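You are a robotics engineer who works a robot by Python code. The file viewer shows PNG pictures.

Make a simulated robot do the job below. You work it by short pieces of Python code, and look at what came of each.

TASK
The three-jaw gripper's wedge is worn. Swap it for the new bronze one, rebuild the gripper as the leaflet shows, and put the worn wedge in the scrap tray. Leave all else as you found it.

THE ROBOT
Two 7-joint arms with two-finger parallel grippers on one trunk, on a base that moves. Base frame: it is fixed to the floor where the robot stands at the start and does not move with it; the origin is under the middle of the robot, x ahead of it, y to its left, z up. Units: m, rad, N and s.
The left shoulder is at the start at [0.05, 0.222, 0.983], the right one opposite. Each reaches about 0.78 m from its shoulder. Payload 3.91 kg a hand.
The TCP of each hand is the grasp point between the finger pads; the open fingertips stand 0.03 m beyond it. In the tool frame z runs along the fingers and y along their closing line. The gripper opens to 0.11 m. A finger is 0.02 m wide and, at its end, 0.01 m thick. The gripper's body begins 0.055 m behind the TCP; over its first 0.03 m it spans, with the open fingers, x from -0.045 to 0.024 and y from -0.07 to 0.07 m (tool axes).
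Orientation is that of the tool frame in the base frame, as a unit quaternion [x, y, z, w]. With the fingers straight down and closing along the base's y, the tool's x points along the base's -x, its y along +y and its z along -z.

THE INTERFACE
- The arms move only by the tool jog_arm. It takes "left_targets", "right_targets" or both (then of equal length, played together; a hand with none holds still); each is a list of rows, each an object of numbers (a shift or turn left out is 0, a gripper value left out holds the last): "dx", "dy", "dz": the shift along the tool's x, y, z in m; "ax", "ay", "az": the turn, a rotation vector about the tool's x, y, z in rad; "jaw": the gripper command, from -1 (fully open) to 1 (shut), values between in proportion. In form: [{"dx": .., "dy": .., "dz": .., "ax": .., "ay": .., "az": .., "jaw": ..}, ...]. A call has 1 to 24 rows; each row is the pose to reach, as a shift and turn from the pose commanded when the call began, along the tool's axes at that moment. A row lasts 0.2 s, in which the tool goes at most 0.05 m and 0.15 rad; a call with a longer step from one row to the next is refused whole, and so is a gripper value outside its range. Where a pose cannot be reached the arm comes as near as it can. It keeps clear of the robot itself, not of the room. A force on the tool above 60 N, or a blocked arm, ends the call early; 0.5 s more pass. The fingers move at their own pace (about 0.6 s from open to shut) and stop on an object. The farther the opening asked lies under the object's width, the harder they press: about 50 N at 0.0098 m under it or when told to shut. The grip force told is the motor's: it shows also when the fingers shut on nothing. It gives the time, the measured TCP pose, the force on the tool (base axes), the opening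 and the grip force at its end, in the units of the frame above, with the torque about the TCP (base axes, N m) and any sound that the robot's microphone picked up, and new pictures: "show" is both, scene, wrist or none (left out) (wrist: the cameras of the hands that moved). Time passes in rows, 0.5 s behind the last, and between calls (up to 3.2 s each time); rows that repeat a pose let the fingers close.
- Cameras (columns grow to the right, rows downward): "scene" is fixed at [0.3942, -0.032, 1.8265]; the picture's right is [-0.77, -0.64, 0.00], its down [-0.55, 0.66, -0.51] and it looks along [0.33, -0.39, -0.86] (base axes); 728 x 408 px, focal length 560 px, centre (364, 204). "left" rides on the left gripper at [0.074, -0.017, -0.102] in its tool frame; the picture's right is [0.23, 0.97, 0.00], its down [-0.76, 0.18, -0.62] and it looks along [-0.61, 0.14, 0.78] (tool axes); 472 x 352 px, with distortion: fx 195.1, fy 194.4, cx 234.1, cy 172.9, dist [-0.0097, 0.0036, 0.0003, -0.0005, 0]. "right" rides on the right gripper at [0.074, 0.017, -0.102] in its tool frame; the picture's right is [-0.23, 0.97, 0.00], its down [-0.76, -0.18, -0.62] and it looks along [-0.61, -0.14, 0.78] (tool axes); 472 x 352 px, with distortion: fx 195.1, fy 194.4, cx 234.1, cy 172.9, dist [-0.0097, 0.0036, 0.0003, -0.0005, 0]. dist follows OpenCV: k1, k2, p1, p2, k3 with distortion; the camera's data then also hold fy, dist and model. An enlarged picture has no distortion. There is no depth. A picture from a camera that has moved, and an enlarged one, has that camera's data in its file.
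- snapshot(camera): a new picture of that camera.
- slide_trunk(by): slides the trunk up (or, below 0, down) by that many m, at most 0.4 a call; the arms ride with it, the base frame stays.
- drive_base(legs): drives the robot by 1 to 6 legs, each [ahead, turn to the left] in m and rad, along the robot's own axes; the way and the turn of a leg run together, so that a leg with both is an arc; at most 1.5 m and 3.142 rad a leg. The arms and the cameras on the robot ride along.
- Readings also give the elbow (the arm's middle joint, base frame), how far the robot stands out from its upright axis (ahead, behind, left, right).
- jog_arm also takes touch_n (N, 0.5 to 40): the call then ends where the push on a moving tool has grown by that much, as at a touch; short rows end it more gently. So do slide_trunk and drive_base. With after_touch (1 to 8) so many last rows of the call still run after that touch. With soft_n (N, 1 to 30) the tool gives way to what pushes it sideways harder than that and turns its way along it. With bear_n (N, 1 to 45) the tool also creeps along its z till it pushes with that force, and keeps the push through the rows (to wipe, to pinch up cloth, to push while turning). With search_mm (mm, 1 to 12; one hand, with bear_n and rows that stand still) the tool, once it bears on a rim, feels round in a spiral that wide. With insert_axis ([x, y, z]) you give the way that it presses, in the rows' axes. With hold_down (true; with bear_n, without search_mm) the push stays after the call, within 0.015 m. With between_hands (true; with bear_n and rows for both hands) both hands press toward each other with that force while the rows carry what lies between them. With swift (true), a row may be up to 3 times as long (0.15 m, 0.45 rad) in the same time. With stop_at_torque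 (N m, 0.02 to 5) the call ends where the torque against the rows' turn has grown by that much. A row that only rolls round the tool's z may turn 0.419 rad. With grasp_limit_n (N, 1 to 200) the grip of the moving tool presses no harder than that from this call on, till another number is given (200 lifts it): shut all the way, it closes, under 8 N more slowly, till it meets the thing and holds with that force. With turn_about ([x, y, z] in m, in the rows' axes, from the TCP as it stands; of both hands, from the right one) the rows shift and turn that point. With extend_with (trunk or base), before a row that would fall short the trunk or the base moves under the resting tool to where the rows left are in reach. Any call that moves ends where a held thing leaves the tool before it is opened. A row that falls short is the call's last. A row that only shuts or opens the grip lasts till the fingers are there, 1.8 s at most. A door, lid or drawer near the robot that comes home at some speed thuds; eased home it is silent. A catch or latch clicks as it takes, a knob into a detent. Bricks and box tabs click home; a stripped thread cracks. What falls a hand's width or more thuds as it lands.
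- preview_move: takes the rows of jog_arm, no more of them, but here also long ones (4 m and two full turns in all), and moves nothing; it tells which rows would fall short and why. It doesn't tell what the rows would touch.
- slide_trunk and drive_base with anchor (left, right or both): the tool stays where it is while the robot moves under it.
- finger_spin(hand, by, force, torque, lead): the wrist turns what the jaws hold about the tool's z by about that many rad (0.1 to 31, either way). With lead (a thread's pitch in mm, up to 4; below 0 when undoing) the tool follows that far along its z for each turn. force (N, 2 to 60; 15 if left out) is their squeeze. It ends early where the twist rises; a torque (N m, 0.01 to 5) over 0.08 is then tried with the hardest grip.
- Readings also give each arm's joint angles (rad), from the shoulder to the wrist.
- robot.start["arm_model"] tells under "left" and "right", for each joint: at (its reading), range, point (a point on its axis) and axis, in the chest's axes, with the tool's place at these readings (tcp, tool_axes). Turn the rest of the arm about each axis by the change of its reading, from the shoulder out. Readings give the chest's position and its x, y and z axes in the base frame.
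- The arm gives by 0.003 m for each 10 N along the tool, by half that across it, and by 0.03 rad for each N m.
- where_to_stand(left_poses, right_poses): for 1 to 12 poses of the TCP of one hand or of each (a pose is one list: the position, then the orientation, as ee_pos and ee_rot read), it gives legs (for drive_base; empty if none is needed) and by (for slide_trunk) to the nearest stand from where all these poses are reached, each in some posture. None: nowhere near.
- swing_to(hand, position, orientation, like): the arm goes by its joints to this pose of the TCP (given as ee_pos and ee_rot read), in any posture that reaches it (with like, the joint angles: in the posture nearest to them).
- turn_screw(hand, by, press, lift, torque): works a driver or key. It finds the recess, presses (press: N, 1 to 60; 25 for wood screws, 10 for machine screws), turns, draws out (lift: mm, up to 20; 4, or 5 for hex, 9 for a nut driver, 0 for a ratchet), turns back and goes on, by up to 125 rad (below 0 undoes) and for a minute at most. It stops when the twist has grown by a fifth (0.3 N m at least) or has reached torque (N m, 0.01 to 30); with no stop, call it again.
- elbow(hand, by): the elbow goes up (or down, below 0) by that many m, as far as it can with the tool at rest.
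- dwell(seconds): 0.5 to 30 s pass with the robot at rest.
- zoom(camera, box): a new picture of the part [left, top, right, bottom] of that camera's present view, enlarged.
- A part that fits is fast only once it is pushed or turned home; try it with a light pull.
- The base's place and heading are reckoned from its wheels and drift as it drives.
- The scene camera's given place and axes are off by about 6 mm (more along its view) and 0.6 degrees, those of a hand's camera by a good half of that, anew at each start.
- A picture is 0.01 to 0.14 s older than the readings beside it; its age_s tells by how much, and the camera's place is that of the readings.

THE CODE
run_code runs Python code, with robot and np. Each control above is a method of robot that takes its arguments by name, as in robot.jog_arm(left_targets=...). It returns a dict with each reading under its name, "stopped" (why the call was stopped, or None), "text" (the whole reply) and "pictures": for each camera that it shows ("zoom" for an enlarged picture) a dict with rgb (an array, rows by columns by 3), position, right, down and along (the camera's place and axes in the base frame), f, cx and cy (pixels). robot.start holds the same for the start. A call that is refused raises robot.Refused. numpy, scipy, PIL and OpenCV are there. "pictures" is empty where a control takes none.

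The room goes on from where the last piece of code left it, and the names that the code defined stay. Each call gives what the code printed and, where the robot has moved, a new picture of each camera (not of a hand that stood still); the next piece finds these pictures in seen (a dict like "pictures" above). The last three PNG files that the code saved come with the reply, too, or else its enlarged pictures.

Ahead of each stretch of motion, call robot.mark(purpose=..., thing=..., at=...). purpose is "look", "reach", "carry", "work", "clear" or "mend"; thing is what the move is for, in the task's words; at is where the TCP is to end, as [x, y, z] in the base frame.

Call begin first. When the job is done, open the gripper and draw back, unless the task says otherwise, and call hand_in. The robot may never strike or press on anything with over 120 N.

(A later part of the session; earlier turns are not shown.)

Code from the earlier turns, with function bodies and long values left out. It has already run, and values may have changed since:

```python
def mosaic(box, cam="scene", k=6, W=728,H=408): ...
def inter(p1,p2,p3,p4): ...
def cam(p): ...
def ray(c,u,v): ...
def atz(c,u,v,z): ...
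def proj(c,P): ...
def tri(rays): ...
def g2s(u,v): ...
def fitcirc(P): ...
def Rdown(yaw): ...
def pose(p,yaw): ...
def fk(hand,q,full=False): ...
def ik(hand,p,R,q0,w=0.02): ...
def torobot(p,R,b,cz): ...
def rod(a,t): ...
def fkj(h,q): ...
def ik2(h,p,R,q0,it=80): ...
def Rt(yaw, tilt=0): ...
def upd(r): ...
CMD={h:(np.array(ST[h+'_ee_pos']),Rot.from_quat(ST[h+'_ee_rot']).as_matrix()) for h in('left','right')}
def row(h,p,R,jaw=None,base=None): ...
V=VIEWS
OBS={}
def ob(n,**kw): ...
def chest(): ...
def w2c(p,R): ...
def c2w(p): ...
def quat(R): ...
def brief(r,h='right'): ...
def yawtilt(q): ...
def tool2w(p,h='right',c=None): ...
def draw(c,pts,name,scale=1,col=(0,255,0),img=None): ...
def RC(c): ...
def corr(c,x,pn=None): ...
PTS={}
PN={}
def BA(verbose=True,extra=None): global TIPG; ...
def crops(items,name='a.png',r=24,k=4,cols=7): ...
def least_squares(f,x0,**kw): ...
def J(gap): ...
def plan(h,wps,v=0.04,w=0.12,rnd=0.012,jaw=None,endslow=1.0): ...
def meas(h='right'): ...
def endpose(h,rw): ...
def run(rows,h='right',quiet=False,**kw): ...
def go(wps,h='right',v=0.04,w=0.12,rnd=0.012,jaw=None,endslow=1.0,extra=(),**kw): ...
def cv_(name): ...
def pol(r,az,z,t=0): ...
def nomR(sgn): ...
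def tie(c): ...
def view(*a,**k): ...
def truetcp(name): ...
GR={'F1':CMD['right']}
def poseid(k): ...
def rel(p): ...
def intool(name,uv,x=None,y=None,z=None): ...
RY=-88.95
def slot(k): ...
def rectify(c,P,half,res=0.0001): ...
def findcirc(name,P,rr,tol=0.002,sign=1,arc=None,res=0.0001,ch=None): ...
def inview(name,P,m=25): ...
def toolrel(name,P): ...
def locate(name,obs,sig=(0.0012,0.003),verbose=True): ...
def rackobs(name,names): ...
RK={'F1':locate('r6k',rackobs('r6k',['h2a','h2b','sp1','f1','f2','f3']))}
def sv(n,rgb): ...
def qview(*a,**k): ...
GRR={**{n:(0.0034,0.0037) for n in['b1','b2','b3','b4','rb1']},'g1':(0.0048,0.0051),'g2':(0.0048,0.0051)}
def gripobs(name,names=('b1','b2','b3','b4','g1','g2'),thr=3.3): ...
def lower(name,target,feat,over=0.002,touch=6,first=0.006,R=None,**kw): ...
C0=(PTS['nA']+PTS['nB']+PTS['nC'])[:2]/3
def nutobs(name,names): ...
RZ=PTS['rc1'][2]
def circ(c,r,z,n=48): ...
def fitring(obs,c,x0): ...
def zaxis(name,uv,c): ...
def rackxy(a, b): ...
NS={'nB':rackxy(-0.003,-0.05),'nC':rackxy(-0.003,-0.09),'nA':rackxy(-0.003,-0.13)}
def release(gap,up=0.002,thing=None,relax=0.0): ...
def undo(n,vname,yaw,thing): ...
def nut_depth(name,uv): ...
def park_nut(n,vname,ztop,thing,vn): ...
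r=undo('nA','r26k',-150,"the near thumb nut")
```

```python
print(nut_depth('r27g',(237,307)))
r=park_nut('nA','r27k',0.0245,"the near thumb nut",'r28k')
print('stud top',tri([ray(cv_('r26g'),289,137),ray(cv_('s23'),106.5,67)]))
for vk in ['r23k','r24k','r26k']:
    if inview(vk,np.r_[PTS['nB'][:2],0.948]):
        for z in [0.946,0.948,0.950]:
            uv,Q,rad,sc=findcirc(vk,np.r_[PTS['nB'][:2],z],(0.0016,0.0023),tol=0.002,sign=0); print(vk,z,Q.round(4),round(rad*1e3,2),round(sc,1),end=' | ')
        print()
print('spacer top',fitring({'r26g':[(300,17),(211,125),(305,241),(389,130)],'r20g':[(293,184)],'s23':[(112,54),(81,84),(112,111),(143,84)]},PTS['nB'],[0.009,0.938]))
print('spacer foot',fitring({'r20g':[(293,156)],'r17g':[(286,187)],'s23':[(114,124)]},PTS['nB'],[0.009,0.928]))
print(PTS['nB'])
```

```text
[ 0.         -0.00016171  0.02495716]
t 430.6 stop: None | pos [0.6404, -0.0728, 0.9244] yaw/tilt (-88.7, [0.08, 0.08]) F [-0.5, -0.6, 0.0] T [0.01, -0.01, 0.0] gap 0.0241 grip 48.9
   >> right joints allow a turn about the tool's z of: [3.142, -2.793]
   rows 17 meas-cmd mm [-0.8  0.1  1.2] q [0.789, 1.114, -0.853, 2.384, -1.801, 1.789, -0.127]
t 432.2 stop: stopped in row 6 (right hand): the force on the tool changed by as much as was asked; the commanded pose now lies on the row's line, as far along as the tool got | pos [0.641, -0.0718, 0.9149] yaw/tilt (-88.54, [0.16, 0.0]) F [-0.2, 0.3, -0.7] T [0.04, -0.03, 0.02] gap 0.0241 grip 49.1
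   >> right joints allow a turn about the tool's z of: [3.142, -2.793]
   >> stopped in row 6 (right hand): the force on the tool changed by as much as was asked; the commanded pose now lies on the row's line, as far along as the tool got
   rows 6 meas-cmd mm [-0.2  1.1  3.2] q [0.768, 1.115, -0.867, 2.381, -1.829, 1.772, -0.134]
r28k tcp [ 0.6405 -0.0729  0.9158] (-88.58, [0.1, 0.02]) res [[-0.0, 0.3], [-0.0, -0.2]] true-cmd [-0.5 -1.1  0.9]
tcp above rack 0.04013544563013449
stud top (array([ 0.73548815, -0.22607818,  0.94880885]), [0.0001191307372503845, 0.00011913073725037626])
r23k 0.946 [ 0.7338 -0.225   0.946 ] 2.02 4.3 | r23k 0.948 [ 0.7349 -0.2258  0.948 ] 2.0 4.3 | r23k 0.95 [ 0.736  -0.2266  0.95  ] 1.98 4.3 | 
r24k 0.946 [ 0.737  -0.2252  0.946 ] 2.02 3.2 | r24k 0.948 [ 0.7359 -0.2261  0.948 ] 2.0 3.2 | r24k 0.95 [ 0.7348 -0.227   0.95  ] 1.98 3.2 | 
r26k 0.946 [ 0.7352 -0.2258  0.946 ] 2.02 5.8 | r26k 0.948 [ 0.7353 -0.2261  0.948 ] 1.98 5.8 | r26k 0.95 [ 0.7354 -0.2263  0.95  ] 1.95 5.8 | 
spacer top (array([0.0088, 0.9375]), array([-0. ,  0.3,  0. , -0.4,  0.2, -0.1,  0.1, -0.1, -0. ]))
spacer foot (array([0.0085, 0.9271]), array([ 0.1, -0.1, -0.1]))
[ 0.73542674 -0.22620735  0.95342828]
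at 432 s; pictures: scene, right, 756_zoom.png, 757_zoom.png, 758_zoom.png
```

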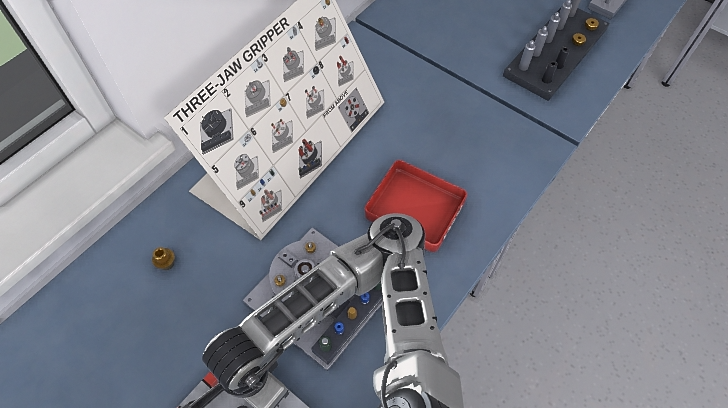

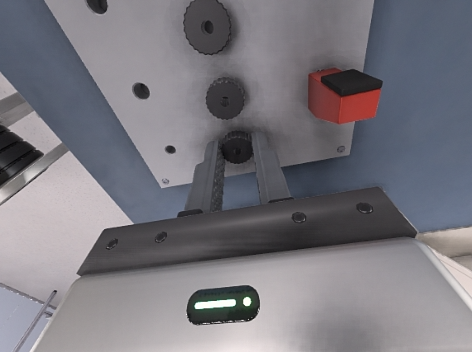

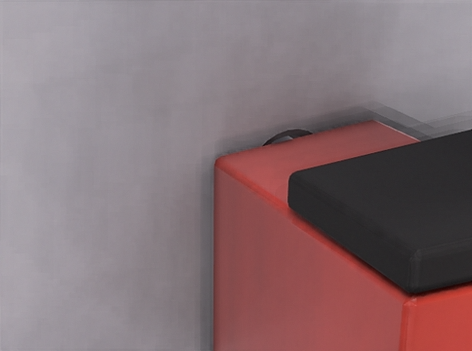

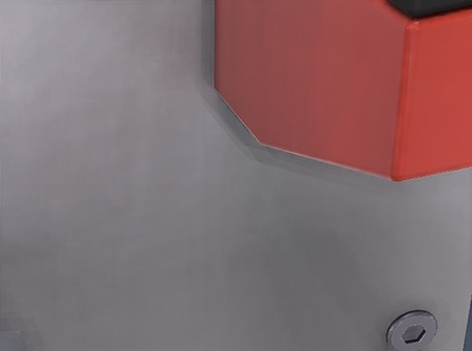

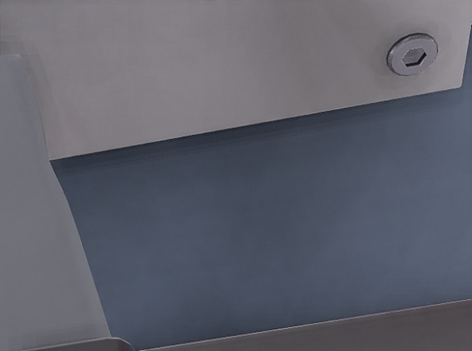

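```python
release(0.034,thing="the near thumb nut")
for k in 'ABC': PTS['s'+k]=np.r_[PTS['n'+k][:2],0.9485]; GRR['s'+k]=(0.0019,0.0021); OBS.setdefault('s'+k,{})
def gripobs(name,names=('b1','b2','b3','b4','g1','g2'),thr=3.3,studs=''):
    o=[]
    for n in list(names)+['s'+k for k in studs]:
        if inview(name,PTS[n]):
            uv,Q,rad,sc=findcirc(name,PTS[n],GRR[n],tol=0.003 if n[0]!='s' else 0.002,sign={'b':1,'g':-1,'s':0}[n[0]])
            if sc>(thr if n[0]!='s' else 2.6): o.append((PTS[n],uv)); OBS[n][name]=tuple(uv)
    return o
SY={'B':-119,'C':-59,'A':-135}
def reach_spacer(k,thing,vn,up=0.045):
    pS=np.r_[PTS['s'+k][:2],0.965]
    robot.mark(purpose="reach",thing=thing,at=(pS-[0,0,0.0045]).tolist())
    p,R=CMD['right']; mid=(p+pS)/2; mid[2]=0.998; mid[1]=max(mid[1],-0.15); mid[0]=0.66 if k=='A' else mid[0]
    r=go([(p+[0,0,up+0.015],R),(mid,Rt((RY+SY[k])/2)),(pS+[0,0,0.032],Rt(SY[k])),(pS,Rt(SY[k]))],v=0.036,w=0.135,rnd=0.009,endslow=0.7,jaw=(J(0.028),0.3))
    qview('right',(240,110),(130,105),vn); locate(vn,gripobs(vn,studs='ABC'))
    print(toolrel(vn,np.r_[pS[:2],0.9375]))
reach_spacer('B',"the left spacer",'r29k')
c=view('right',(238,140),(45,40),'r29g')
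im=draw(cv_('r29g'),np.vstack([circ(PTS['sB'],0.0088,0.9375,24),PTS['sB']]),'r29g.png')
```

```text
t 435.6 stop: None | pos [0.7361, -0.2266, 0.9649] yaw/tilt (-119.59, [-0.12, 0.2]) F [-1.1, -0.4, 0.5] T [0.01, 0.01, -0.02] gap 0.0282 grip 0.0
   >> right joints allow a turn about the tool's z of: [3.142, -2.618]
   rows 10 meas-cmd mm [ 0.7 -0.4 -0.1] q [0.85, 1.566, -0.822, 2.012, -1.557, 1.597, -0.269]
r29k tcp [ 0.7363 -0.2262  0.9651] (-119.54, [-0.16, 0.17]) res [[0.3, -0.1], [0.2, -0.0], [-0.2, 0.3], [-0.2, 0.8], [-0.2, -0.7]] true-cmd [ 0.9 -0.   0.1]
[-0.43 -0.66 27.58]
at 436 s; pictures: scene, right, r29g.png
```

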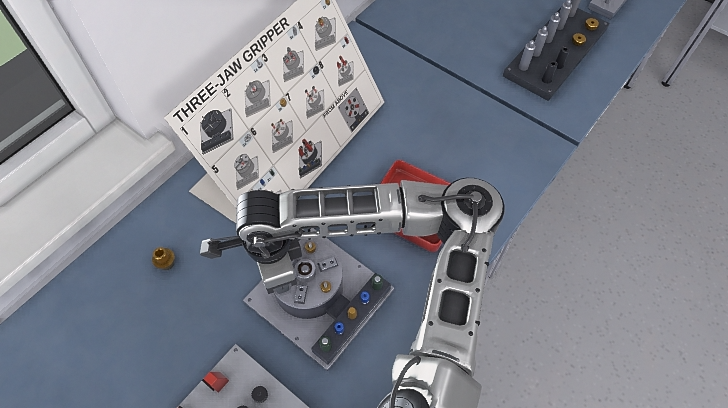

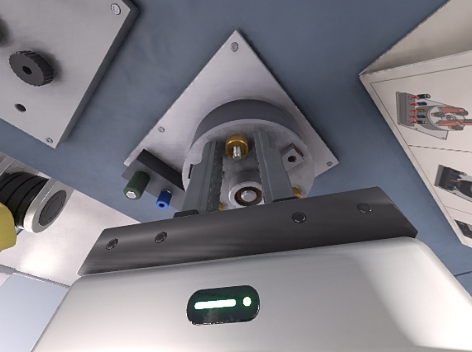

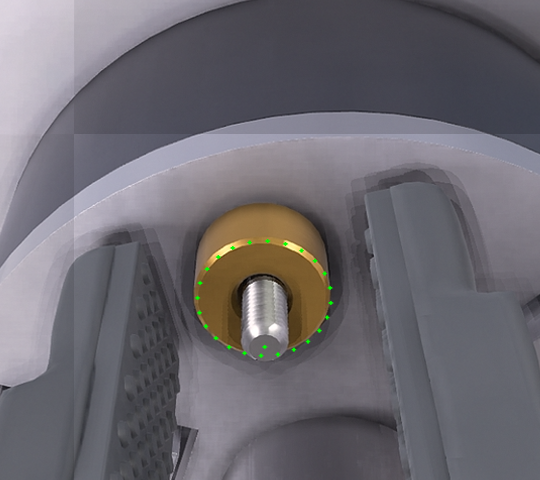

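```python
SP={}
def pull_spacer(k,vn,hole,thing,vn2,vn3):
    CMD['right']=truetcp(vn); p,R=CMD['right']
    rw=row('right',np.r_[PTS['s'+k][:2],0.961],Rt(SY[k]))
    r=run([dict(rw,jaw=J(0.025)),dict(rw,jaw=1.0),dict(rw,jaw=1.0),dict(rw,jaw=1.0)])
    qview('right',(240,110),(130,105),vn2); GR['s'+k]=locate(vn2,gripobs(vn2,studs='ABC'))
    uv,Q,rad,sc=findcirc(vn2,np.r_[PTS['s'+k][:2],0.9372],(0.0086,0.0092),tol=0.0015,sign=0)
    SP[k]=toolrel(vn2,np.r_[PTS['s'+k][:2],0.9375])/1e3; print('spacer top in tool',SP[k],toolrel(vn2,Q),rad,sc)
    assert np.linalg.norm(r['right_wrist_force'])<8 and 0.015<r['right_finger_gap']<0.02
    hov=PTS[hole]-Rt(RY)@np.array([SP[k][0],0,SP[k][2]+0.0095])+[0,0,0.0007+0.016]
    robot.mark(purpose="carry",thing=thing,at=(hov-[0,0,0.016]).tolist())
    p,R=CMD['right']
    r=go([(p+[0,0,0.032],R)],v=0.005,touch_n=20,endslow=2.5)
    assert not r['stopped']
    p,R=CMD['right']
    r=go([(p+[0,0,0.014],R),(np.array([0.655,-0.08,1.003]),Rt((SY[k]+2*RY)/3)),(hov+[0,-0.008,0.035],Rt(RY)),(hov,Rt(RY))],v=0.038,w=0.135,rnd=0.008,endslow=0.7)
    qview('right',(210,100),(170,98),vn3); locate(vn3,rackobs(vn3,[n for n in ['sp1','sp2','sp3','f2','f3','f4','f5'] if n not in USED]))
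    print('hole in tool',toolrel(vn3,PTS[hole]))
USED=[]
pull_spacer('B','r29k','sp1',"the left spacer",'r30k','r31k')
c=view('right',(238,135),(35,35),'r31g'); view('left',PTS['sp1']+[0,0,0.02],(22,22),'l31g')
```

```text
t 436.7 stop: None | pos [0.7355, -0.2262, 0.9642] yaw/tilt (-118.92, [0.26, 0.02]) F [-0.2, 0.3, 3.8] T [0.0, -0.03, 0.01] gap 0.0164 grip 50.7
   >> right joints allow a turn about the tool's z of: [3.142, -2.618]
   rows 4 meas-cmd mm [0.1 0.  3.2] q [0.845, 1.569, -0.826, 2.019, -1.567, 1.585, -0.276]
r30k tcp [ 0.7357 -0.226   0.963 ] (-118.76, [0.24, -0.14]) res [[0.4, -0.1], [0.2, 0.0], [0.1, 0.3], [0.0, 0.7], [-0.4, -0.7]] true-cmd [0.2 0.2 2. ]
spacer top in tool [-0.00029 -0.00023  0.02549] [-0.77 -0.34 25.79] 0.008575000000000001 2.621800605086958
t 438.7 stop: None | pos [0.7345, -0.2268, 0.9931] yaw/tilt (-118.82, [0.1, 0.06]) F [-0.7, 0.0, -0.5] T [0.0, 0.05, 0.0] gap 0.0164 grip 50.2
   >> right joints allow a turn about the tool's z of: [3.142, -2.618]
   rows 8 meas-cmd mm [-0.9 -0.6  0.1] q [0.894, 1.562, -0.768, 2.012, -1.524, 1.684, -0.276]
t 441.4 stop: None | pos [0.6403, 0.0562, 0.9261] yaw/tilt (-89.03, [0.16, 0.0]) F [0.2, -0.4, 0.4] T [-0.01, -0.03, -0.04] gap 0.0164 grip 50.3
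   >> right joints allow a turn about the tool's z of: [2.793, -3.142]
   rows 12 meas-cmd mm [-1.5 -1.2 -0.6] q [1.288, 0.684, -1.382, 2.15, -1.754, 1.695, 0.187]
r31k tcp [0.6399 0.0565 0.9253] (-88.98, [0.22, 0.08]) res [[-0.3, 0.0], [0.0, 0.2], [0.2, 0.1], [0.2, 0.2], [-0.1, -0.5]] true-cmd [-2.  -0.9 -1.5]
hole in tool [ 0.49  1.79 50.25]
at 441 s; pictures: scene, right, r31g.png, l31g.png
```

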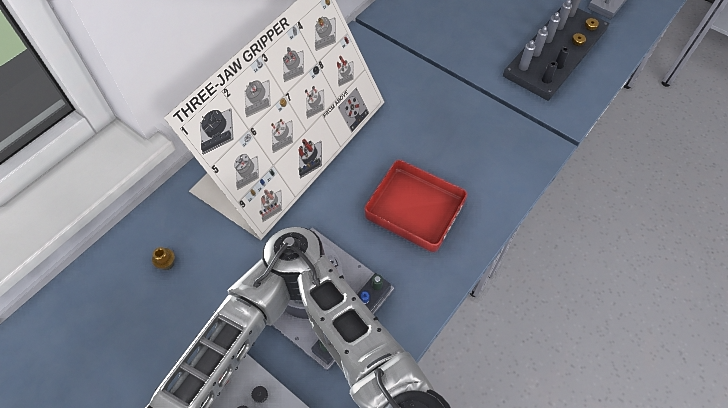

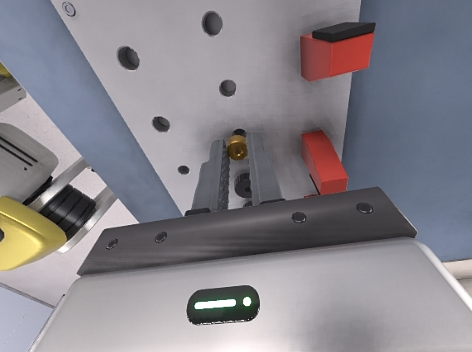

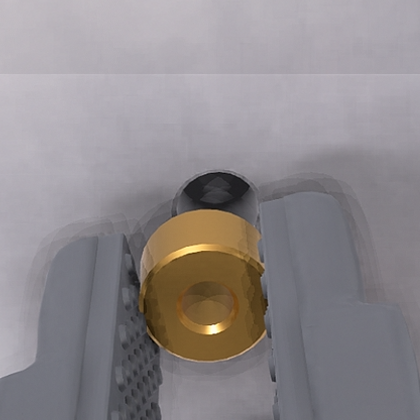

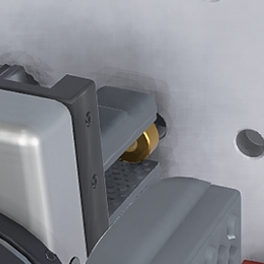

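```python
def toolcirc(name,zt,rr,tol=0.002,sign=0,xy=(0,0),arc=None):
    p,R=truetcp(name); P=p+R@np.array([xy[0],xy[1],zt]); uv,Q,rad,sc=findcirc(name,P,rr,tol=tol,sign=sign,arc=arc)
    return toolrel(name,Q)/1e3,round(rad*1e3,2),round(sc,2)
print(intool('r31g',(207,307),z=0.0255),toolcirc('r31g',0.0255,(0.0036,0.0044)),toolcirc('r30k',0.0255,(0.0078,0.0084)))
f=np.array([intool('r31g',(207,307),z=0.0255)[0],0,0.0255+0.0095])
s=PTS['sp1'].copy(); s[2]=RZ
r,pe=lower('r31k',s,f,first=0.004,touch=4,over=0.0025)
qview('right',(210,100),(170,98),'r32k'); RK['sB']=locate('r32k',rackobs('r32k',['sp2','sp3','f2','f3','f4','f5']))
c=view('right',(238,135),(35,35),'r32g')
```

```text
[-0.00033171 -0.00022889  0.0255    ] (array([-0.00042, -0.00021,  0.0255 ]), np.float64(4.08), np.float64(2.07)) (array([-0.00038, -0.00022,  0.0255 ]), np.float64(8.37), np.float64(2.75))
shift mm [  1.8   0.9 -14.6]
t 443.2 stop: stopped in row 6 (right hand): the force on the tool changed by as much as was asked; the commanded pose now lies on the row's line, as far along as the tool got | pos [0.6414, 0.0567, 0.9122] yaw/tilt (-89.03, [0.24, -0.08]) F [0.7, -1.3, 0.8] T [0.04, -0.04, -0.01] gap 0.0164 grip 50.0
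   >> right joints allow a turn about the tool's z of: [2.967, -3.142]
   >> stopped in row 6 (right hand): the force on the tool changed by as much as was asked; the commanded pose now lies on the row's line, as far along as the tool got
   rows 6 meas-cmd mm [-0.3 -0.7  4. ] q [1.262, 0.684, -1.405, 2.135, -1.794, 1.672, 0.173]
   above seat mm 1.5
r32k tcp [0.6416 0.0569 0.9109] (-89.0, [0.25, 0.02]) res [[-0.0, 0.1], [-0.1, 0.3], [0.2, -0.2], [0.2, 0.2], [-0.2, -0.5]] true-cmd [ 0.2  0.2 -1.3]
at 443 s; pictures: scene, right, r32g.png
```

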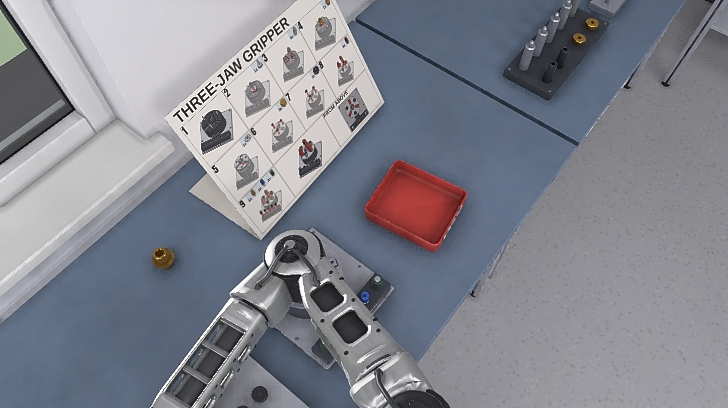

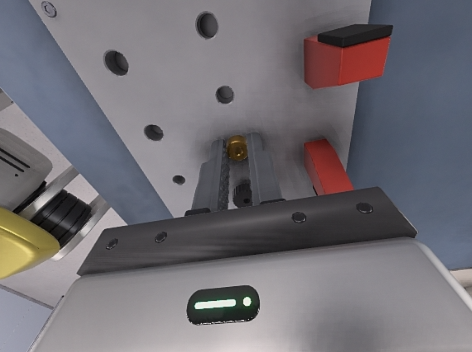

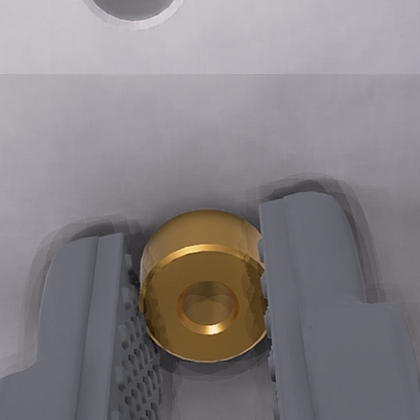

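```python
def reach_spacer(k,thing,vn,up=0.045):
    pS=np.r_[PTS['s'+k][:2],0.9635]
    robot.mark(purpose="reach",thing=thing,at=(pS-[0,0,0.002]).tolist())
    p,R=CMD['right']; mid=(p+pS)/2; mid[2]=1.0; mid[1]=max(mid[1],-0.15); mid[0]=0.66 if k=='A' else 0.68
    r=go([(p+[0,0,up+0.015],R),(mid,Rt((RY+SY[k])/2)),(pS+[0,0,0.034],Rt(SY[k])),(pS,Rt(SY[k]))],v=0.038,w=0.135,rnd=0.009,endslow=0.6,jaw=(J(0.028),0.3))
    qview('right',(240,110),(130,105),vn); locate(vn,gripobs(vn,studs='ABC'))
    t=toolrel(vn,np.r_[pS[:2],0.9375]); print(t); assert np.linalg.norm(t[:2])<4
def put_spacer(k,hole,vn,vn2):
    t,rad,sc=toolcirc(vn,SP[k][2],(0.0038,0.0043)); print('in hand',t,rad,sc)
    assert abs(t[0]-SP[k][0])<0.001
    f=np.array([t[0],t[1]/2,SP[k][2]+0.0095]); s=PTS[hole].copy(); s[2]=RZ
    r,pe=lower(vn,s,f,first=0.004,touch=4,over=0.0025)
    USED.append(hole)
    qview('right',(210,100),(170,98),vn2); RK['s'+k]=locate(vn2,rackobs(vn2,[n for n in ['sp1','sp2','sp3','f2','f3','f4','f5'] if n not in USED]))
    CMD['right']=RK['s'+k]; dz=RK['s'+k][0][2]-pe[2]; print('above seat',dz); assert dz<0.0015
USED=['sp1']; CMD['right']=RK['sB']
release(0.028,thing="the left spacer")
reach_spacer('C',"the right spacer",'r33k')
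pull_spacer('C','r33k','sp2',"the right spacer",'r34k','r35k')
put_spacer('C','sp2','r35k','r36k')
c=view('right',(238,135),(35,35),'r36g')
```

```text
t 447.4 stop: None | pos [0.7384, -0.305, 0.963] yaw/tilt (-59.23, [0.16, 0.04]) F [-0.1, -0.5, -0.5] T [0.01, 0.0, 0.01] gap 0.0283 grip 0.0
   >> right joints allow a turn about the tool's z of: [4.538, -1.396]
   rows 15 meas-cmd mm [ 1.5  1.  -0.5] q [1.169, 1.726, -1.201, 1.894, -1.522, 1.524, -1.588]
r33k tcp [ 0.7377 -0.3049  0.9631] (-59.27, [0.14, 0.13]) res [[-0.0, -0.1], [-0.0, 0.1]] true-cmd [ 0.9  1.  -0.4]
[-0.47 -1.37 25.6 ]
t 448.5 stop: None | pos [0.7366, -0.3072, 0.9629] yaw/tilt (-58.82, [-0.11, -0.2]) F [-0.6, 1.7, 3.3] T [0.02, 0.02, 0.01] gap 0.0165 grip 50.3
   >> right joints allow a turn about the tool's z of: [4.538, -1.396]
   rows 4 meas-cmd mm [-0.3 -1.2  1.9] q [1.166, 1.724, -1.201, 1.89, -1.524, 1.525, -1.599]
r34k tcp [ 0.7373 -0.3057  0.9623] (-58.74, [-0.07, -0.13]) res [[-0.1, 0.0], [0.1, 0.0], [0.0, -0.2]] true-cmd [0.4 0.3 1.3]
spacer top in tool [-1.00e-05 -4.40e-04  2.48e-02] [-0.84 -0.03 25.1 ] 0.0085 2.078219036525242
t 450.5 stop: None | pos [0.737, -0.3064, 0.9933] yaw/tilt (-58.82, [-0.27, -0.24]) F [0.4, -0.7, 0.5] T [0.01, -0.04, 0.01] gap 0.0165 grip 50.2
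   >> right joints allow a turn about the tool's z of: [4.538, -1.396]
   rows 8 meas-cmd mm [ 0.1 -0.4  0.3] q [1.243, 1.719, -1.155, 1.885, -1.499, 1.646, -1.597]
t 453.7 stop: None | pos [0.6383, 0.0975, 0.9275] yaw/tilt (-88.38, [-0.16, -0.16]) F [0.4, -0.7, -0.1] T [0.0, 0.0, 0.0] gap 0.0165 grip 50.7
   >> right joints allow a turn about the tool's z of: [2.793, -3.142]
   rows 14 meas-cmd mm [-2.8  0.3  1.5] q [1.304, 0.539, -1.386, 2.037, -1.752, 1.716, 0.209]
r35k tcp [0.6388 0.0966 0.9268] (-88.44, [-0.11, -0.14]) res [[0.1, 0.5], [0.3, -0.0], [-0.3, -0.5]] true-cmd [-2.2 -0.6  0.7]
hole in tool [ 0.6   2.35 51.73]
in hand [-6.00e-04 -9.00e-05  2.48e-02] 4.03 2.03
shift mm [  2.3   1.2 -16.8]
t 455.6 stop: stopped in row 7 (right hand): the force on the tool changed by as much as was asked; the commanded pose now lies on the row's line, as far along as the tool got | pos [0.6418, 0.0974, 0.9107] yaw/tilt (-88.38, [-0.16, -0.16]) F [0.3, -0.5, 0.0] T [-0.01, -0.01, 0.03] gap 0.0165 grip 50.3
   >> right joints allow a turn about the tool's z of: [2.793, -3.142]
   >> stopped in row 7 (right hand): the force on the tool changed by as much as was asked; the commanded pose now lies on the row's line, as far along as the tool got
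   rows 7 meas-cmd mm [ 0.6 -0.4  3.2] q [1.278, 0.541, -1.41, 2.021, -1.792, 1.688, 0.192]
   above seat mm 0.7
r36k tcp [0.6412 0.0971 0.9105] (-88.47, [-0.13, -0.11]) res [[0.1, 0.4], [0.4, -0.0], [-0.4, -0.4]] true-cmd [-0.6 -0.3 -0.2]
above seat 0.000543999731724365
at 456 s; pictures: scene, right, r36g.png
```

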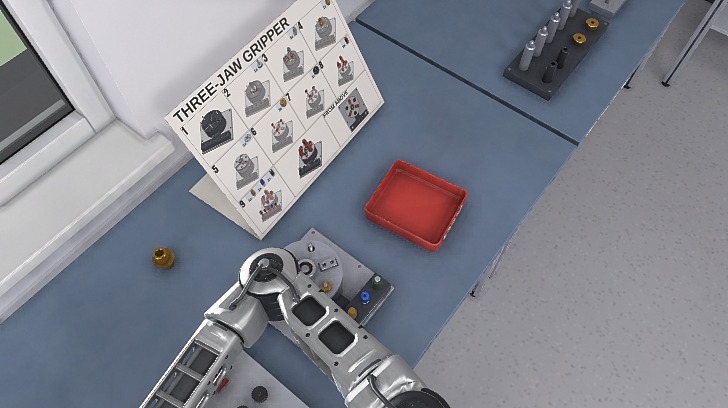

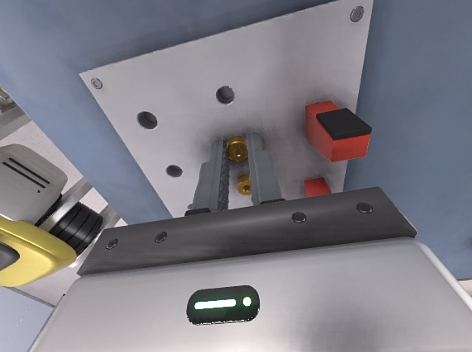

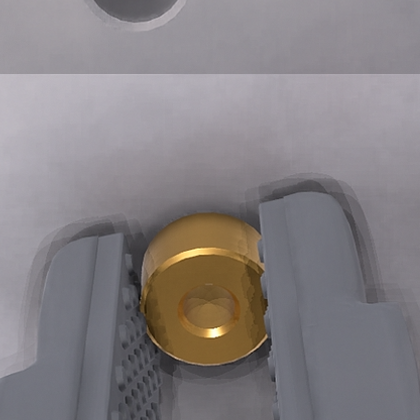

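```python
release(0.028,thing="the right spacer")
reach_spacer('A',"the near spacer",'r37k')
pull_spacer('A','r37k','sp3',"the near spacer",'r38k','r39k')
put_spacer('A','sp3','r39k','r40k')
c=view('right',(238,135),(35,35),'r40g')
```

```text
t 459.8 stop: None | pos [0.6666, -0.2664, 0.9617] yaw/tilt (-134.97, [0.02, 0.26]) F [0.6, -0.1, -0.7] T [-0.02, 0.02, 0.0] gap 0.0282 grip 0.0
   >> right joints allow a turn about the tool's z of: [2.967, -2.793]
   rows 14 meas-cmd mm [-0.4  1.  -1.8] q [1.283, 1.874, -1.309, 2.229, -1.508, 1.504, -0.079]
r37k tcp [ 0.6658 -0.2665  0.9624] (-135.06, [-0.08, 0.27]) res [[0.5, -0.1], [-0.3, 0.9], [0.1, -0.4], [0.3, -0.5], [-0.6, 0.5]] true-cmd [-1.3  0.8 -1.1]
[ 0.25  1.58 24.85]
t 460.8 stop: None | pos [0.6675, -0.2658, 0.9626] yaw/tilt (-134.97, [-0.12, -0.3]) F [-1.0, 1.7, 2.8] T [0.01, -0.02, 0.0] gap 0.0161 grip 50.3
   >> right joints allow a turn about the tool's z of: [2.967, -2.793]
   rows 4 meas-cmd mm [0.5 1.6 1.6] q [1.279, 1.868, -1.306, 2.227, -1.517, 1.513, -0.075]
r38k tcp [ 0.6668 -0.2671  0.9622] (-135.01, [-0.16, -0.38]) res [[0.8, 0.1], [-0.2, 0.8], [-0.2, -0.3], [0.2, -0.5], [-0.5, 0.3]] true-cmd [-0.2  0.3  1.2]
spacer top in tool [0.00013 0.00028 0.02471] [ 0.34 -0.21 25.01] 0.008825000000000001 2.31719428949064
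t 462.8 stop: None | pos [0.6663, -0.2683, 0.9945] yaw/tilt (-134.97, [-0.08, -0.41]) F [0.0, -0.4, -0.1] T [0.04, -0.01, -0.01] gap 0.0161 grip 50.3
   >> right joints allow a turn about the tool's z of: [2.967, -2.793]
   rows 8 meas-cmd mm [-0.7 -0.9  1.5] q [1.312, 1.868, -1.21, 2.218, -1.447, 1.621, -0.077]
t 466.1 stop: None | pos [0.6424, 0.136, 0.925] yaw/tilt (-89.19, [0.0, 0.0]) F [0.2, 0.4, -0.7] T [0.0, 0.02, 0.01] gap 0.0161 grip 50.1
   >> right joints allow a turn about the tool's z of: [2.793, -3.142]
   rows 14 meas-cmd mm [ 2.1 -1.  -1. ] q [1.381, 0.417, -1.466, 1.911, -1.726, 1.655, 0.236]
r39k tcp [0.6415 0.1354 0.9253] (-89.16, [0.05, -0.05]) res [[-0.0, -0.2], [-0.1, 0.3]] true-cmd [ 1.2 -1.6 -0.7]
hole in tool [ 1.81 -1.24 50.23]
in hand [-0.00012 -0.00023  0.02471] 4.08 2.17
shift mm [ -1.1   1.9 -15.4]
t 467.7 stop: stopped in row 6 (right hand): the force on the tool changed by as much as was asked; the commanded pose now lies on the row's line, as far along as the tool got | pos [0.6398, 0.1385, 0.9116] yaw/tilt (-89.27, [0.0, -0.16]) F [0.1, -0.3, -0.3] T [0.0, -0.03, 0.03] gap 0.0161 grip 49.8
   >> right joints allow a turn about the tool's z of: [2.793, -3.142]
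   >> stopped in row 6 (right hand): the force on the tool changed by as much as was asked; the commanded pose now lies on the row's line, as far along as the tool got
   rows 6 meas-cmd mm [-0.6  1.2  4.2] q [1.356, 0.41, -1.489, 1.901, -1.758, 1.632, 0.236]
   above seat mm 1.7
r40k tcp [0.6403 0.1379 0.9109] (-89.24, [0.0, -0.1]) res [[0.1, 0.0]] true-cmd [ 0.5 -0.6 -0.7]
above seat 0.0009933874101077933
at 468 s; pictures: scene, right, r40g.png
```

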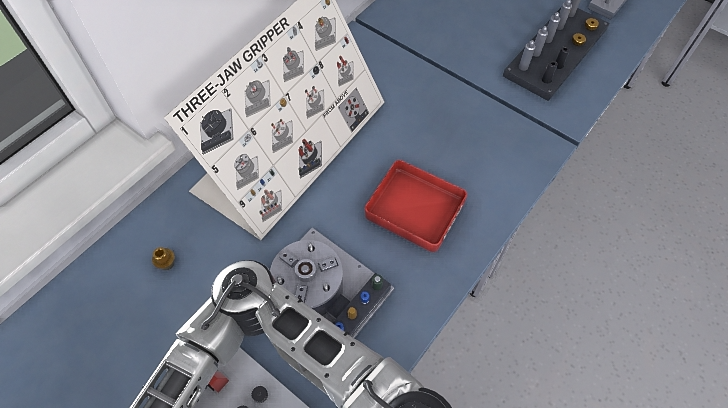

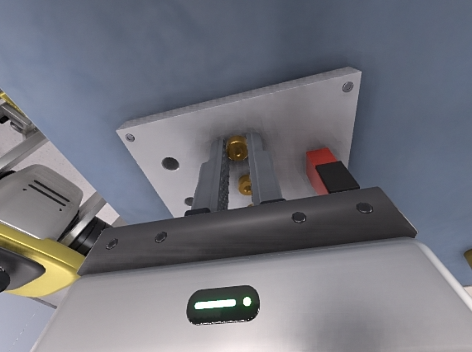

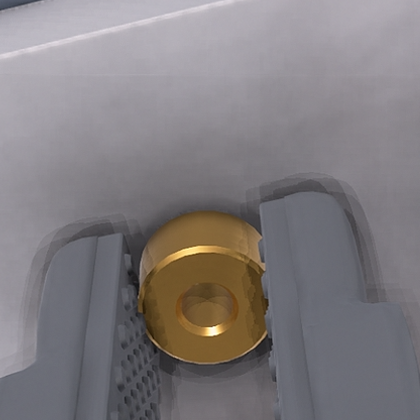

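```python
release(0.028,thing="the near spacer")
pC=np.r_[C0,0.9685]
robot.mark(purpose="reach",thing="the cover",at=(pC-[0,0,0.002]).tolist())
p,R=CMD['right']
r=go([(p+[0,0,0.06],R),(np.array([0.68,-0.12,1.0]),Rt(-89)),(pC+[0,0,0.03],Rt(-89)),(pC,Rt(-89))],v=0.038,w=0.135,rnd=0.009,endslow=0.6,jaw=(J(0.047),0.15))
qview('right',(240,110),(130,105),'r41k'); locate('r41k',gripobs('r41k',studs='ABC'))
print(toolrel('r41k',np.r_[C0,0.9455]))
c=view('right',(238,115),(75,70),'r41g')
im=draw(cv_('r41g'),np.vstack([circ(C0,0.0173,0.9455,24),circ(C0,0.063,0.928,48),PTS['sB']]),'r41g.png')
```

```text
t 472.3 stop: None | pos [0.714, -0.2683, 0.9682] yaw/tilt (-88.7, [0.33, -0.32]) F [-0.2, 0.1, 0.1] T [0.01, -0.01, 0.0] gap 0.0473 grip 0.1
   >> right joints allow a turn about the tool's z of: [3.84, -2.094]
   rows 16 meas-cmd mm [ 0.9 -1.8 -0.3] q [1.267, 1.73, -1.257, 2.056, -1.531, 1.559, -0.916]
r41k tcp [ 0.7142 -0.2695  0.967 ] (-89.44, [-0.26, 0.38]) res [[-3.0, 1.0], [1.9, 2.0], [-6.6, -6.2], [6.7, 6.0], [-0.5, -4.2]] true-cmd [ 1.1 -3.  -1.5]
[ 2.88 -0.96 21.51]
at 472 s; pictures: scene, right, r41g.png
```

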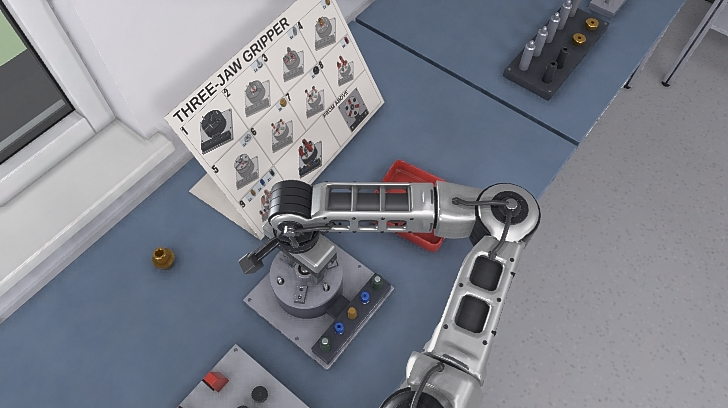

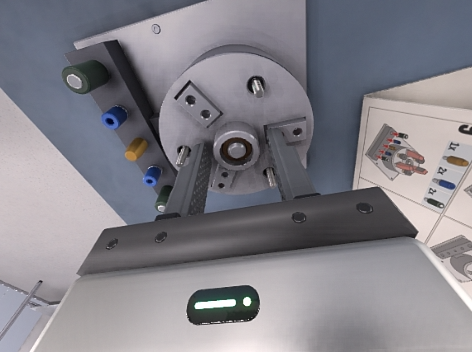

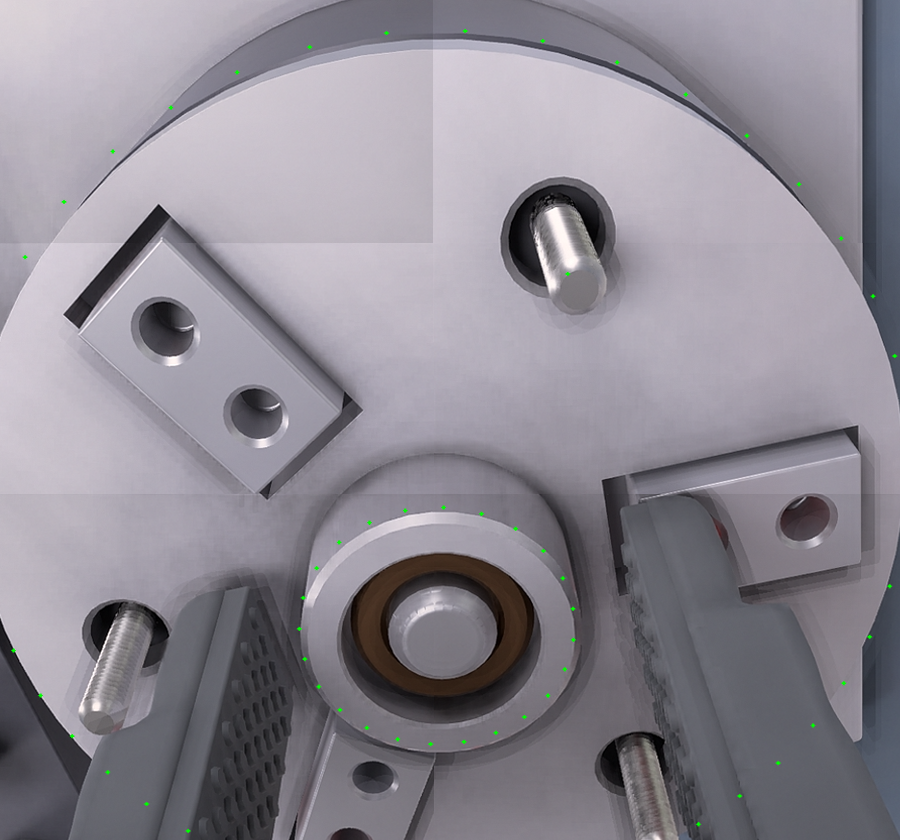

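```python
_locate=locate
def locate(name,obs,sig=(0.0012,0.003),verbose=True):
    obs=list(obs)
    while True:
        _locate(name,obs,sig,False)
        e=np.array([np.linalg.norm(proj(cv_(name),o[0])-np.array(o[1])) for o in obs])
        if len(obs)<3 or e.max()<2.5: break
        best=None
        for i in range(len(obs)):
            o2=obs[:i]+obs[i+1:]; _locate(name,o2,sig,False); pn=PN[poseid(name)]
            cst=sum(np.sum((proj(cv_(name),o[0])-np.array(o[1]))**2)/1.44 for o in o2)+np.sum((pn[:3]/sig[0])**2)+np.sum((pn[3:]/sig[1])**2)
            if best is None or cst<best[0]: best=(cst,i)
        bad=obs.pop(best[1])
        for n in OBS:
            if name in OBS[n] and np.allclose(OBS[n][name],bad[1]): del OBS[n][name]; print('dropped',n)
    return _locate(name,obs,sig,verbose)
PN.pop('r41')
for k in 'ABC': OBS['s'+k].pop('r41k',None)
o=gripobs('r41k'); off=np.array([V['r41k']['cx']-V['r41g']['cx'],V['r41k']['cy']-V['r41g']['cy']])
o+=[(PTS['sB'],np.array([577,291])+off),(PTS['sA'],np.array([103,711])+off)]
locate('r41k',o)
uv,Q,rad,sc=findcirc('r41g',np.r_[C0,0.9455],(0.012,0.0133),tol=0.0015,sign=1); print('boss bore',Q,rad,sc,C0)
CB0=Q.copy()
for n,uv in dict(B=(557,236),A=(126,636)).items(): print('cover hole',n,atz(cv_('r41g'),*uv,0.928).round(4),PTS['s'+n].round(4))
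t=toolrel('r41k',Q); print(t); assert np.linalg.norm(t[:2])<3.5
CMD['right']=truetcp('r41k')
rw=row('right',np.r_[Q[:2],0.967],Rt(-89))
r=run([dict(rw,jaw=J(0.044)),dict(rw,jaw=1.0),dict(rw,jaw=1.0),dict(rw,jaw=1.0)])
qview('right',(240,110),(130,105),'r42k'); GR['cover']=locate('r42k',gripobs('r42k'))
assert np.linalg.norm(r['right_wrist_force'])<8
PC=np.array([0.82,-0.075]); robot.mark(purpose="carry",thing="the cover",at=[0.82,-0.075,0.905])
p,R=CMD['right']
r=go([(p+[0,0,0.036],R)],v=0.005,touch_n=15,endslow=2.5)
qview('right',(240,110),(130,105),'r43k'); locate('r43k',gripobs('r43k'))
c=view('right',(238,115),(90,80),'r43g')
```

```text
r41k tcp [ 0.7138 -0.2675  0.9678] (-88.71, [0.26, -0.36]) res [[-0.1, 0.6], [-0.7, -0.2], [0.4, -0.4]] true-cmd [ 0.6 -1.  -0.7]
boss bore [ 0.71303459 -0.26671576  0.9455    ] 0.012775 4.333835884373773 [ 0.71310959 -0.26651576]
cover hole B [ 0.7352 -0.2261  0.928 ] [ 0.7354 -0.2262  0.9485]
cover hole A [ 0.6668 -0.2671  0.928 ] [ 0.667  -0.2674  0.9485]
[ 0.96 -0.8  22.34]
t 473.4 stop: None | pos [0.7114, -0.2673, 0.9683] yaw/tilt (-89.19, [0.08, 0.24]) F [-0.5, -1.2, -0.6] T [-0.12, -0.11, -0.01] gap 0.0355 grip 49.5
   >> right joints allow a turn about the tool's z of: [3.84, -2.094]
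   rows 4 meas-cmd mm [-1.6 -0.6  1.3] q [1.265, 1.73, -1.255, 2.054, -1.518, 1.559, -0.911]
r42k tcp [ 0.7125 -0.2667  0.9683] (-89.18, [0.05, 0.29]) res [[0.2, -0.1], [-0.1, 0.1]] true-cmd [-0.5  0.   1.3]
t 475.5 stop: None | pos [0.712, -0.2666, 1.0037] yaw/tilt (-89.11, [-0.24, 0.24]) F [-0.2, -0.1, -2.4] T [-0.02, 0.0, -0.02] gap 0.0355 grip 49.7
   >> right joints allow a turn about the tool's z of: [3.84, -2.094]
   rows 8 meas-cmd mm [-1.   0.1  0.7] q [1.37, 1.714, -1.215, 2.04, -1.468, 1.696, -0.906]
r43k tcp [ 0.7125 -0.2661  1.0041] (-89.15, [-0.11, 0.35]) res [[0.1, -0.2], [0.1, 0.2]] true-cmd [-0.5  0.6  1.1]
at 476 s; pictures: scene, right, r43g.png
```

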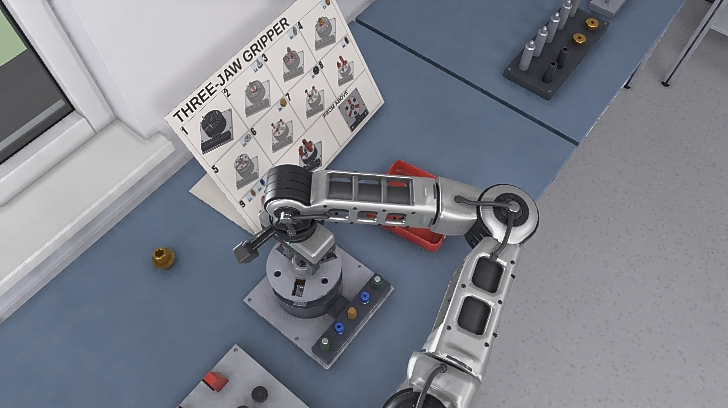

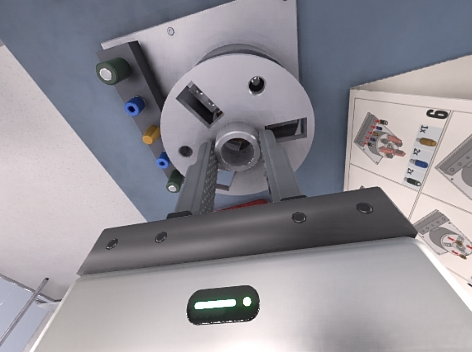

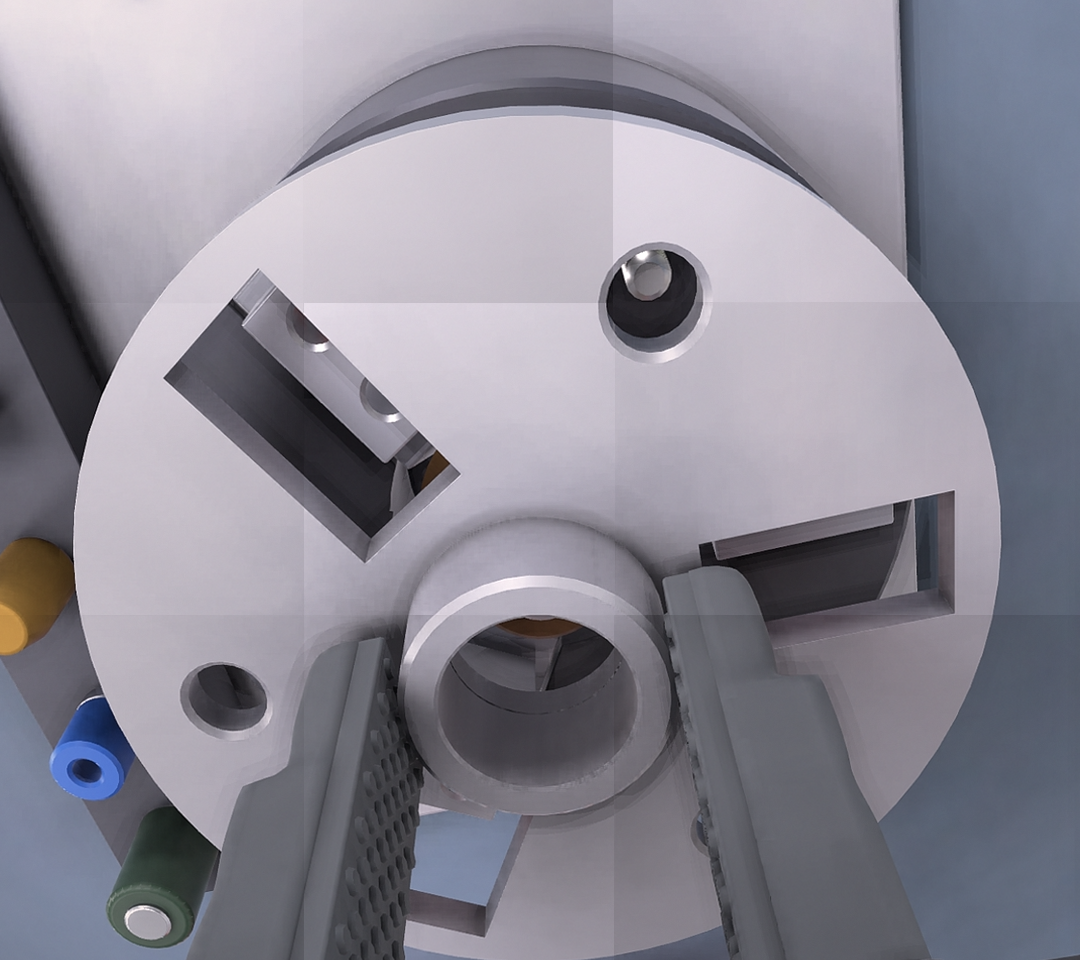

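```python
CMD['right']=truetcp('r43k'); p,R=CMD['right']
pe=np.r_[PC,0.860+0.0463]
r=go([(p+[0.002,0.004,0.006],R),(np.array([0.795,-0.115,1.008]),Rt(-89)),(pe+[0,0,0.05],Rt(-89)),(pe+[0,0,0.009],Rt(-89))],v=0.034,rnd=0.008,endslow=0.6)
p,R=CMD['right']
r=run([row('right',p-[0,0,d],R) for d in (0.003,0.006,0.008,0.010,0.012,0.0135,0.015)],touch_n=4)
qview('right',(238,110),(130,105),'r44k'); RK['cover']=truetcp('r44k'); print(RK['cover'][0])
view('scene',np.r_[C0,0.93],(45,42),'s44'); view('scene',np.r_[PC,0.87],(45,42),'s44c')
```

```text
t 478.2 stop: None | pos [0.8196, -0.0745, 0.9146] yaw/tilt (-89.03, [-0.08, -0.24]) F [-0.3, 0.1, -2.0] T [0.0, -0.01, 0.03] gap 0.0355 grip 49.8
   >> right joints allow a turn about the tool's z of: [3.665, -2.269]
   rows 11 meas-cmd mm [-0.4  0.5 -0.7] q [1.267, 0.969, -1.3, 1.646, -1.742, 1.604, -0.593]
t 479.8 stop: stopped in row 5 (right hand): the force on the tool changed by as much as was asked; the commanded pose now lies on the row's line, as far along as the tool got | pos [0.819, -0.0754, 0.9053] yaw/tilt (-89.19, [0.0, -0.16]) F [-0.1, 0.1, -2.0] T [0.01, 0.0, 0.02] gap 0.0355 grip 49.8
   >> right joints allow a turn about the tool's z of: [3.665, -2.269]
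   >> stopped in row 5 (right hand): the force on the tool changed by as much as was asked; the commanded pose now lies on the row's line, as far along as the tool got
   rows 7 meas-cmd mm [-1.  -0.4  5. ] q [1.253, 0.967, -1.306, 1.641, -1.752, 1.587, -0.597]
[ 0.81917449 -0.07549214  0.90556756]
at 480 s; pictures: scene, right, s44.png, s44c.png
```

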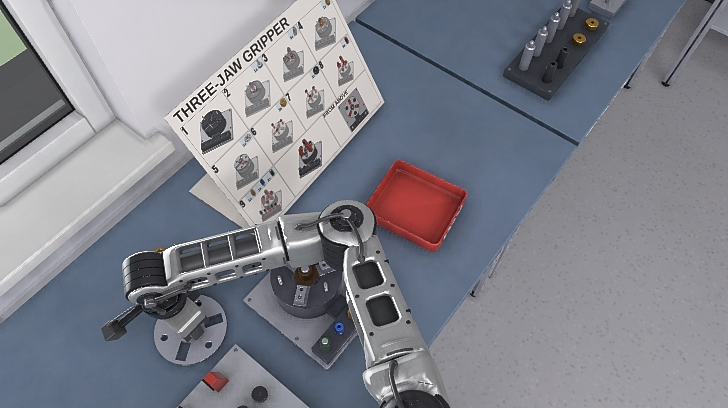

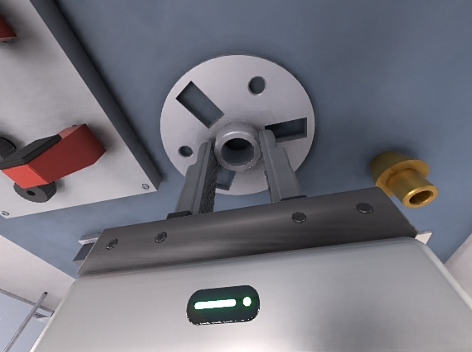

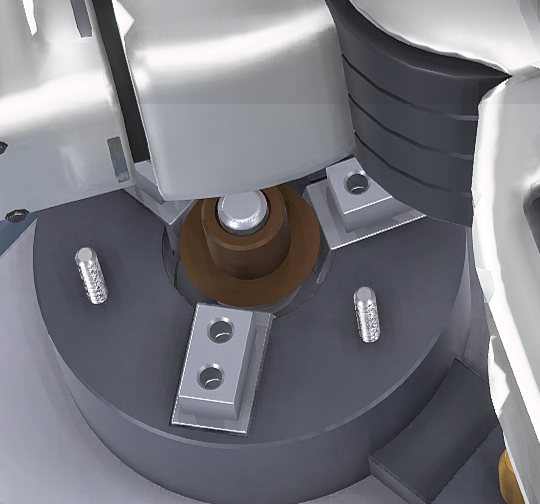

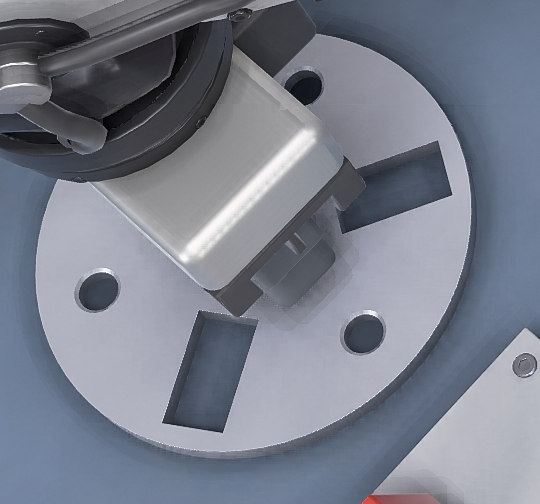

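```python
view('right',(403,178),(42,38),'r44w')
for z in (0.903,0.905,0.907):
    print(z,[ (vk,findcirc(vk,np.r_[PTS['wtop'][:2],z],(0.0098,0.0108),tol=0.003,sign=0)[1][:2].round(4).tolist()) for vk in ['r44w','r0w','r1w','l0w']])
CMD['right']=RK['cover']; p,R=CMD['right']
robot.mark(purpose="clear",thing="the cover",at=(p+[0,0,0.03]).tolist())
run([row('right',p-[0,0,0.001],R,J(0.046)),row('right',p+[0,0,0.001],R)],quiet=True)
pW=np.r_[C0,0.977]
robot.mark(purpose="reach",thing="the worn wedge",at=np.r_[C0,0.962].tolist())
p,R=CMD['right']
r=go([(p+[0,0,0.055],R),(np.array([0.765,-0.17,1.0]),Rt(-89)),(pW+[0,0,0.022],Rt(-89)),(pW,Rt(-89))],v=0.036,rnd=0.009,endslow=0.6,jaw=(J(0.029),0.3))
qview('right',(240,110),(130,105),'r45k'); locate('r45k',gripobs('r45k'))
c=view('right',(238,120),(70,62),'r45g')
im=draw(cv_('r45g'),np.vstack([circ(C0,0.011,0.941,24),circ(C0,0.019,0.921,24),PTS['sB']]),'r45g.png')
view('scene',np.r_[PC,0.87],(45,42),'s45c')
```

```text
0.903 [('r44w', [0.9506, -0.1319]), ('r0w', [0.9508, -0.1296]), ('r1w', [0.9515, -0.1304]), ('l0w', [0.9508, -0.1316])]
0.905 [('r44w', [0.9483, -0.1296]), ('r0w', [0.9519, -0.1316]), ('r1w', [0.9521, -0.131]), ('l0w', [0.9489, -0.1305])]
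0.907 [('r44w', [0.9493, -0.1295]), ('r0w', [0.9504, -0.1318]), ('r1w', [0.9501, -0.1319]), ('l0w', [0.9475, -0.1289])]
t 483.3 stop: None | pos [0.7149, -0.267, 0.9771] yaw/tilt (-88.54, [-0.32, -0.0]) F [0.4, 0.6, -0.1] T [-0.01, 0.0, -0.02] gap 0.0292 grip 0.2
   >> right joints allow a turn about the tool's z of: [3.84, -2.094]
   rows 11 meas-cmd mm [ 1.8 -0.5  0.1] q [1.246, 1.717, -1.218, 2.042, -1.511, 1.581, -0.922]
r45k tcp [ 0.7152 -0.2667  0.9768] (-88.6, [-0.33, 0.05]) res [[0.1, -0.1], [-0.1, -0.0], [-0.1, 0.1]] true-cmd [ 2.1 -0.1 -0.2]
at 483 s; pictures: scene, right, r44w.png, r45g.png, s45c.png
```

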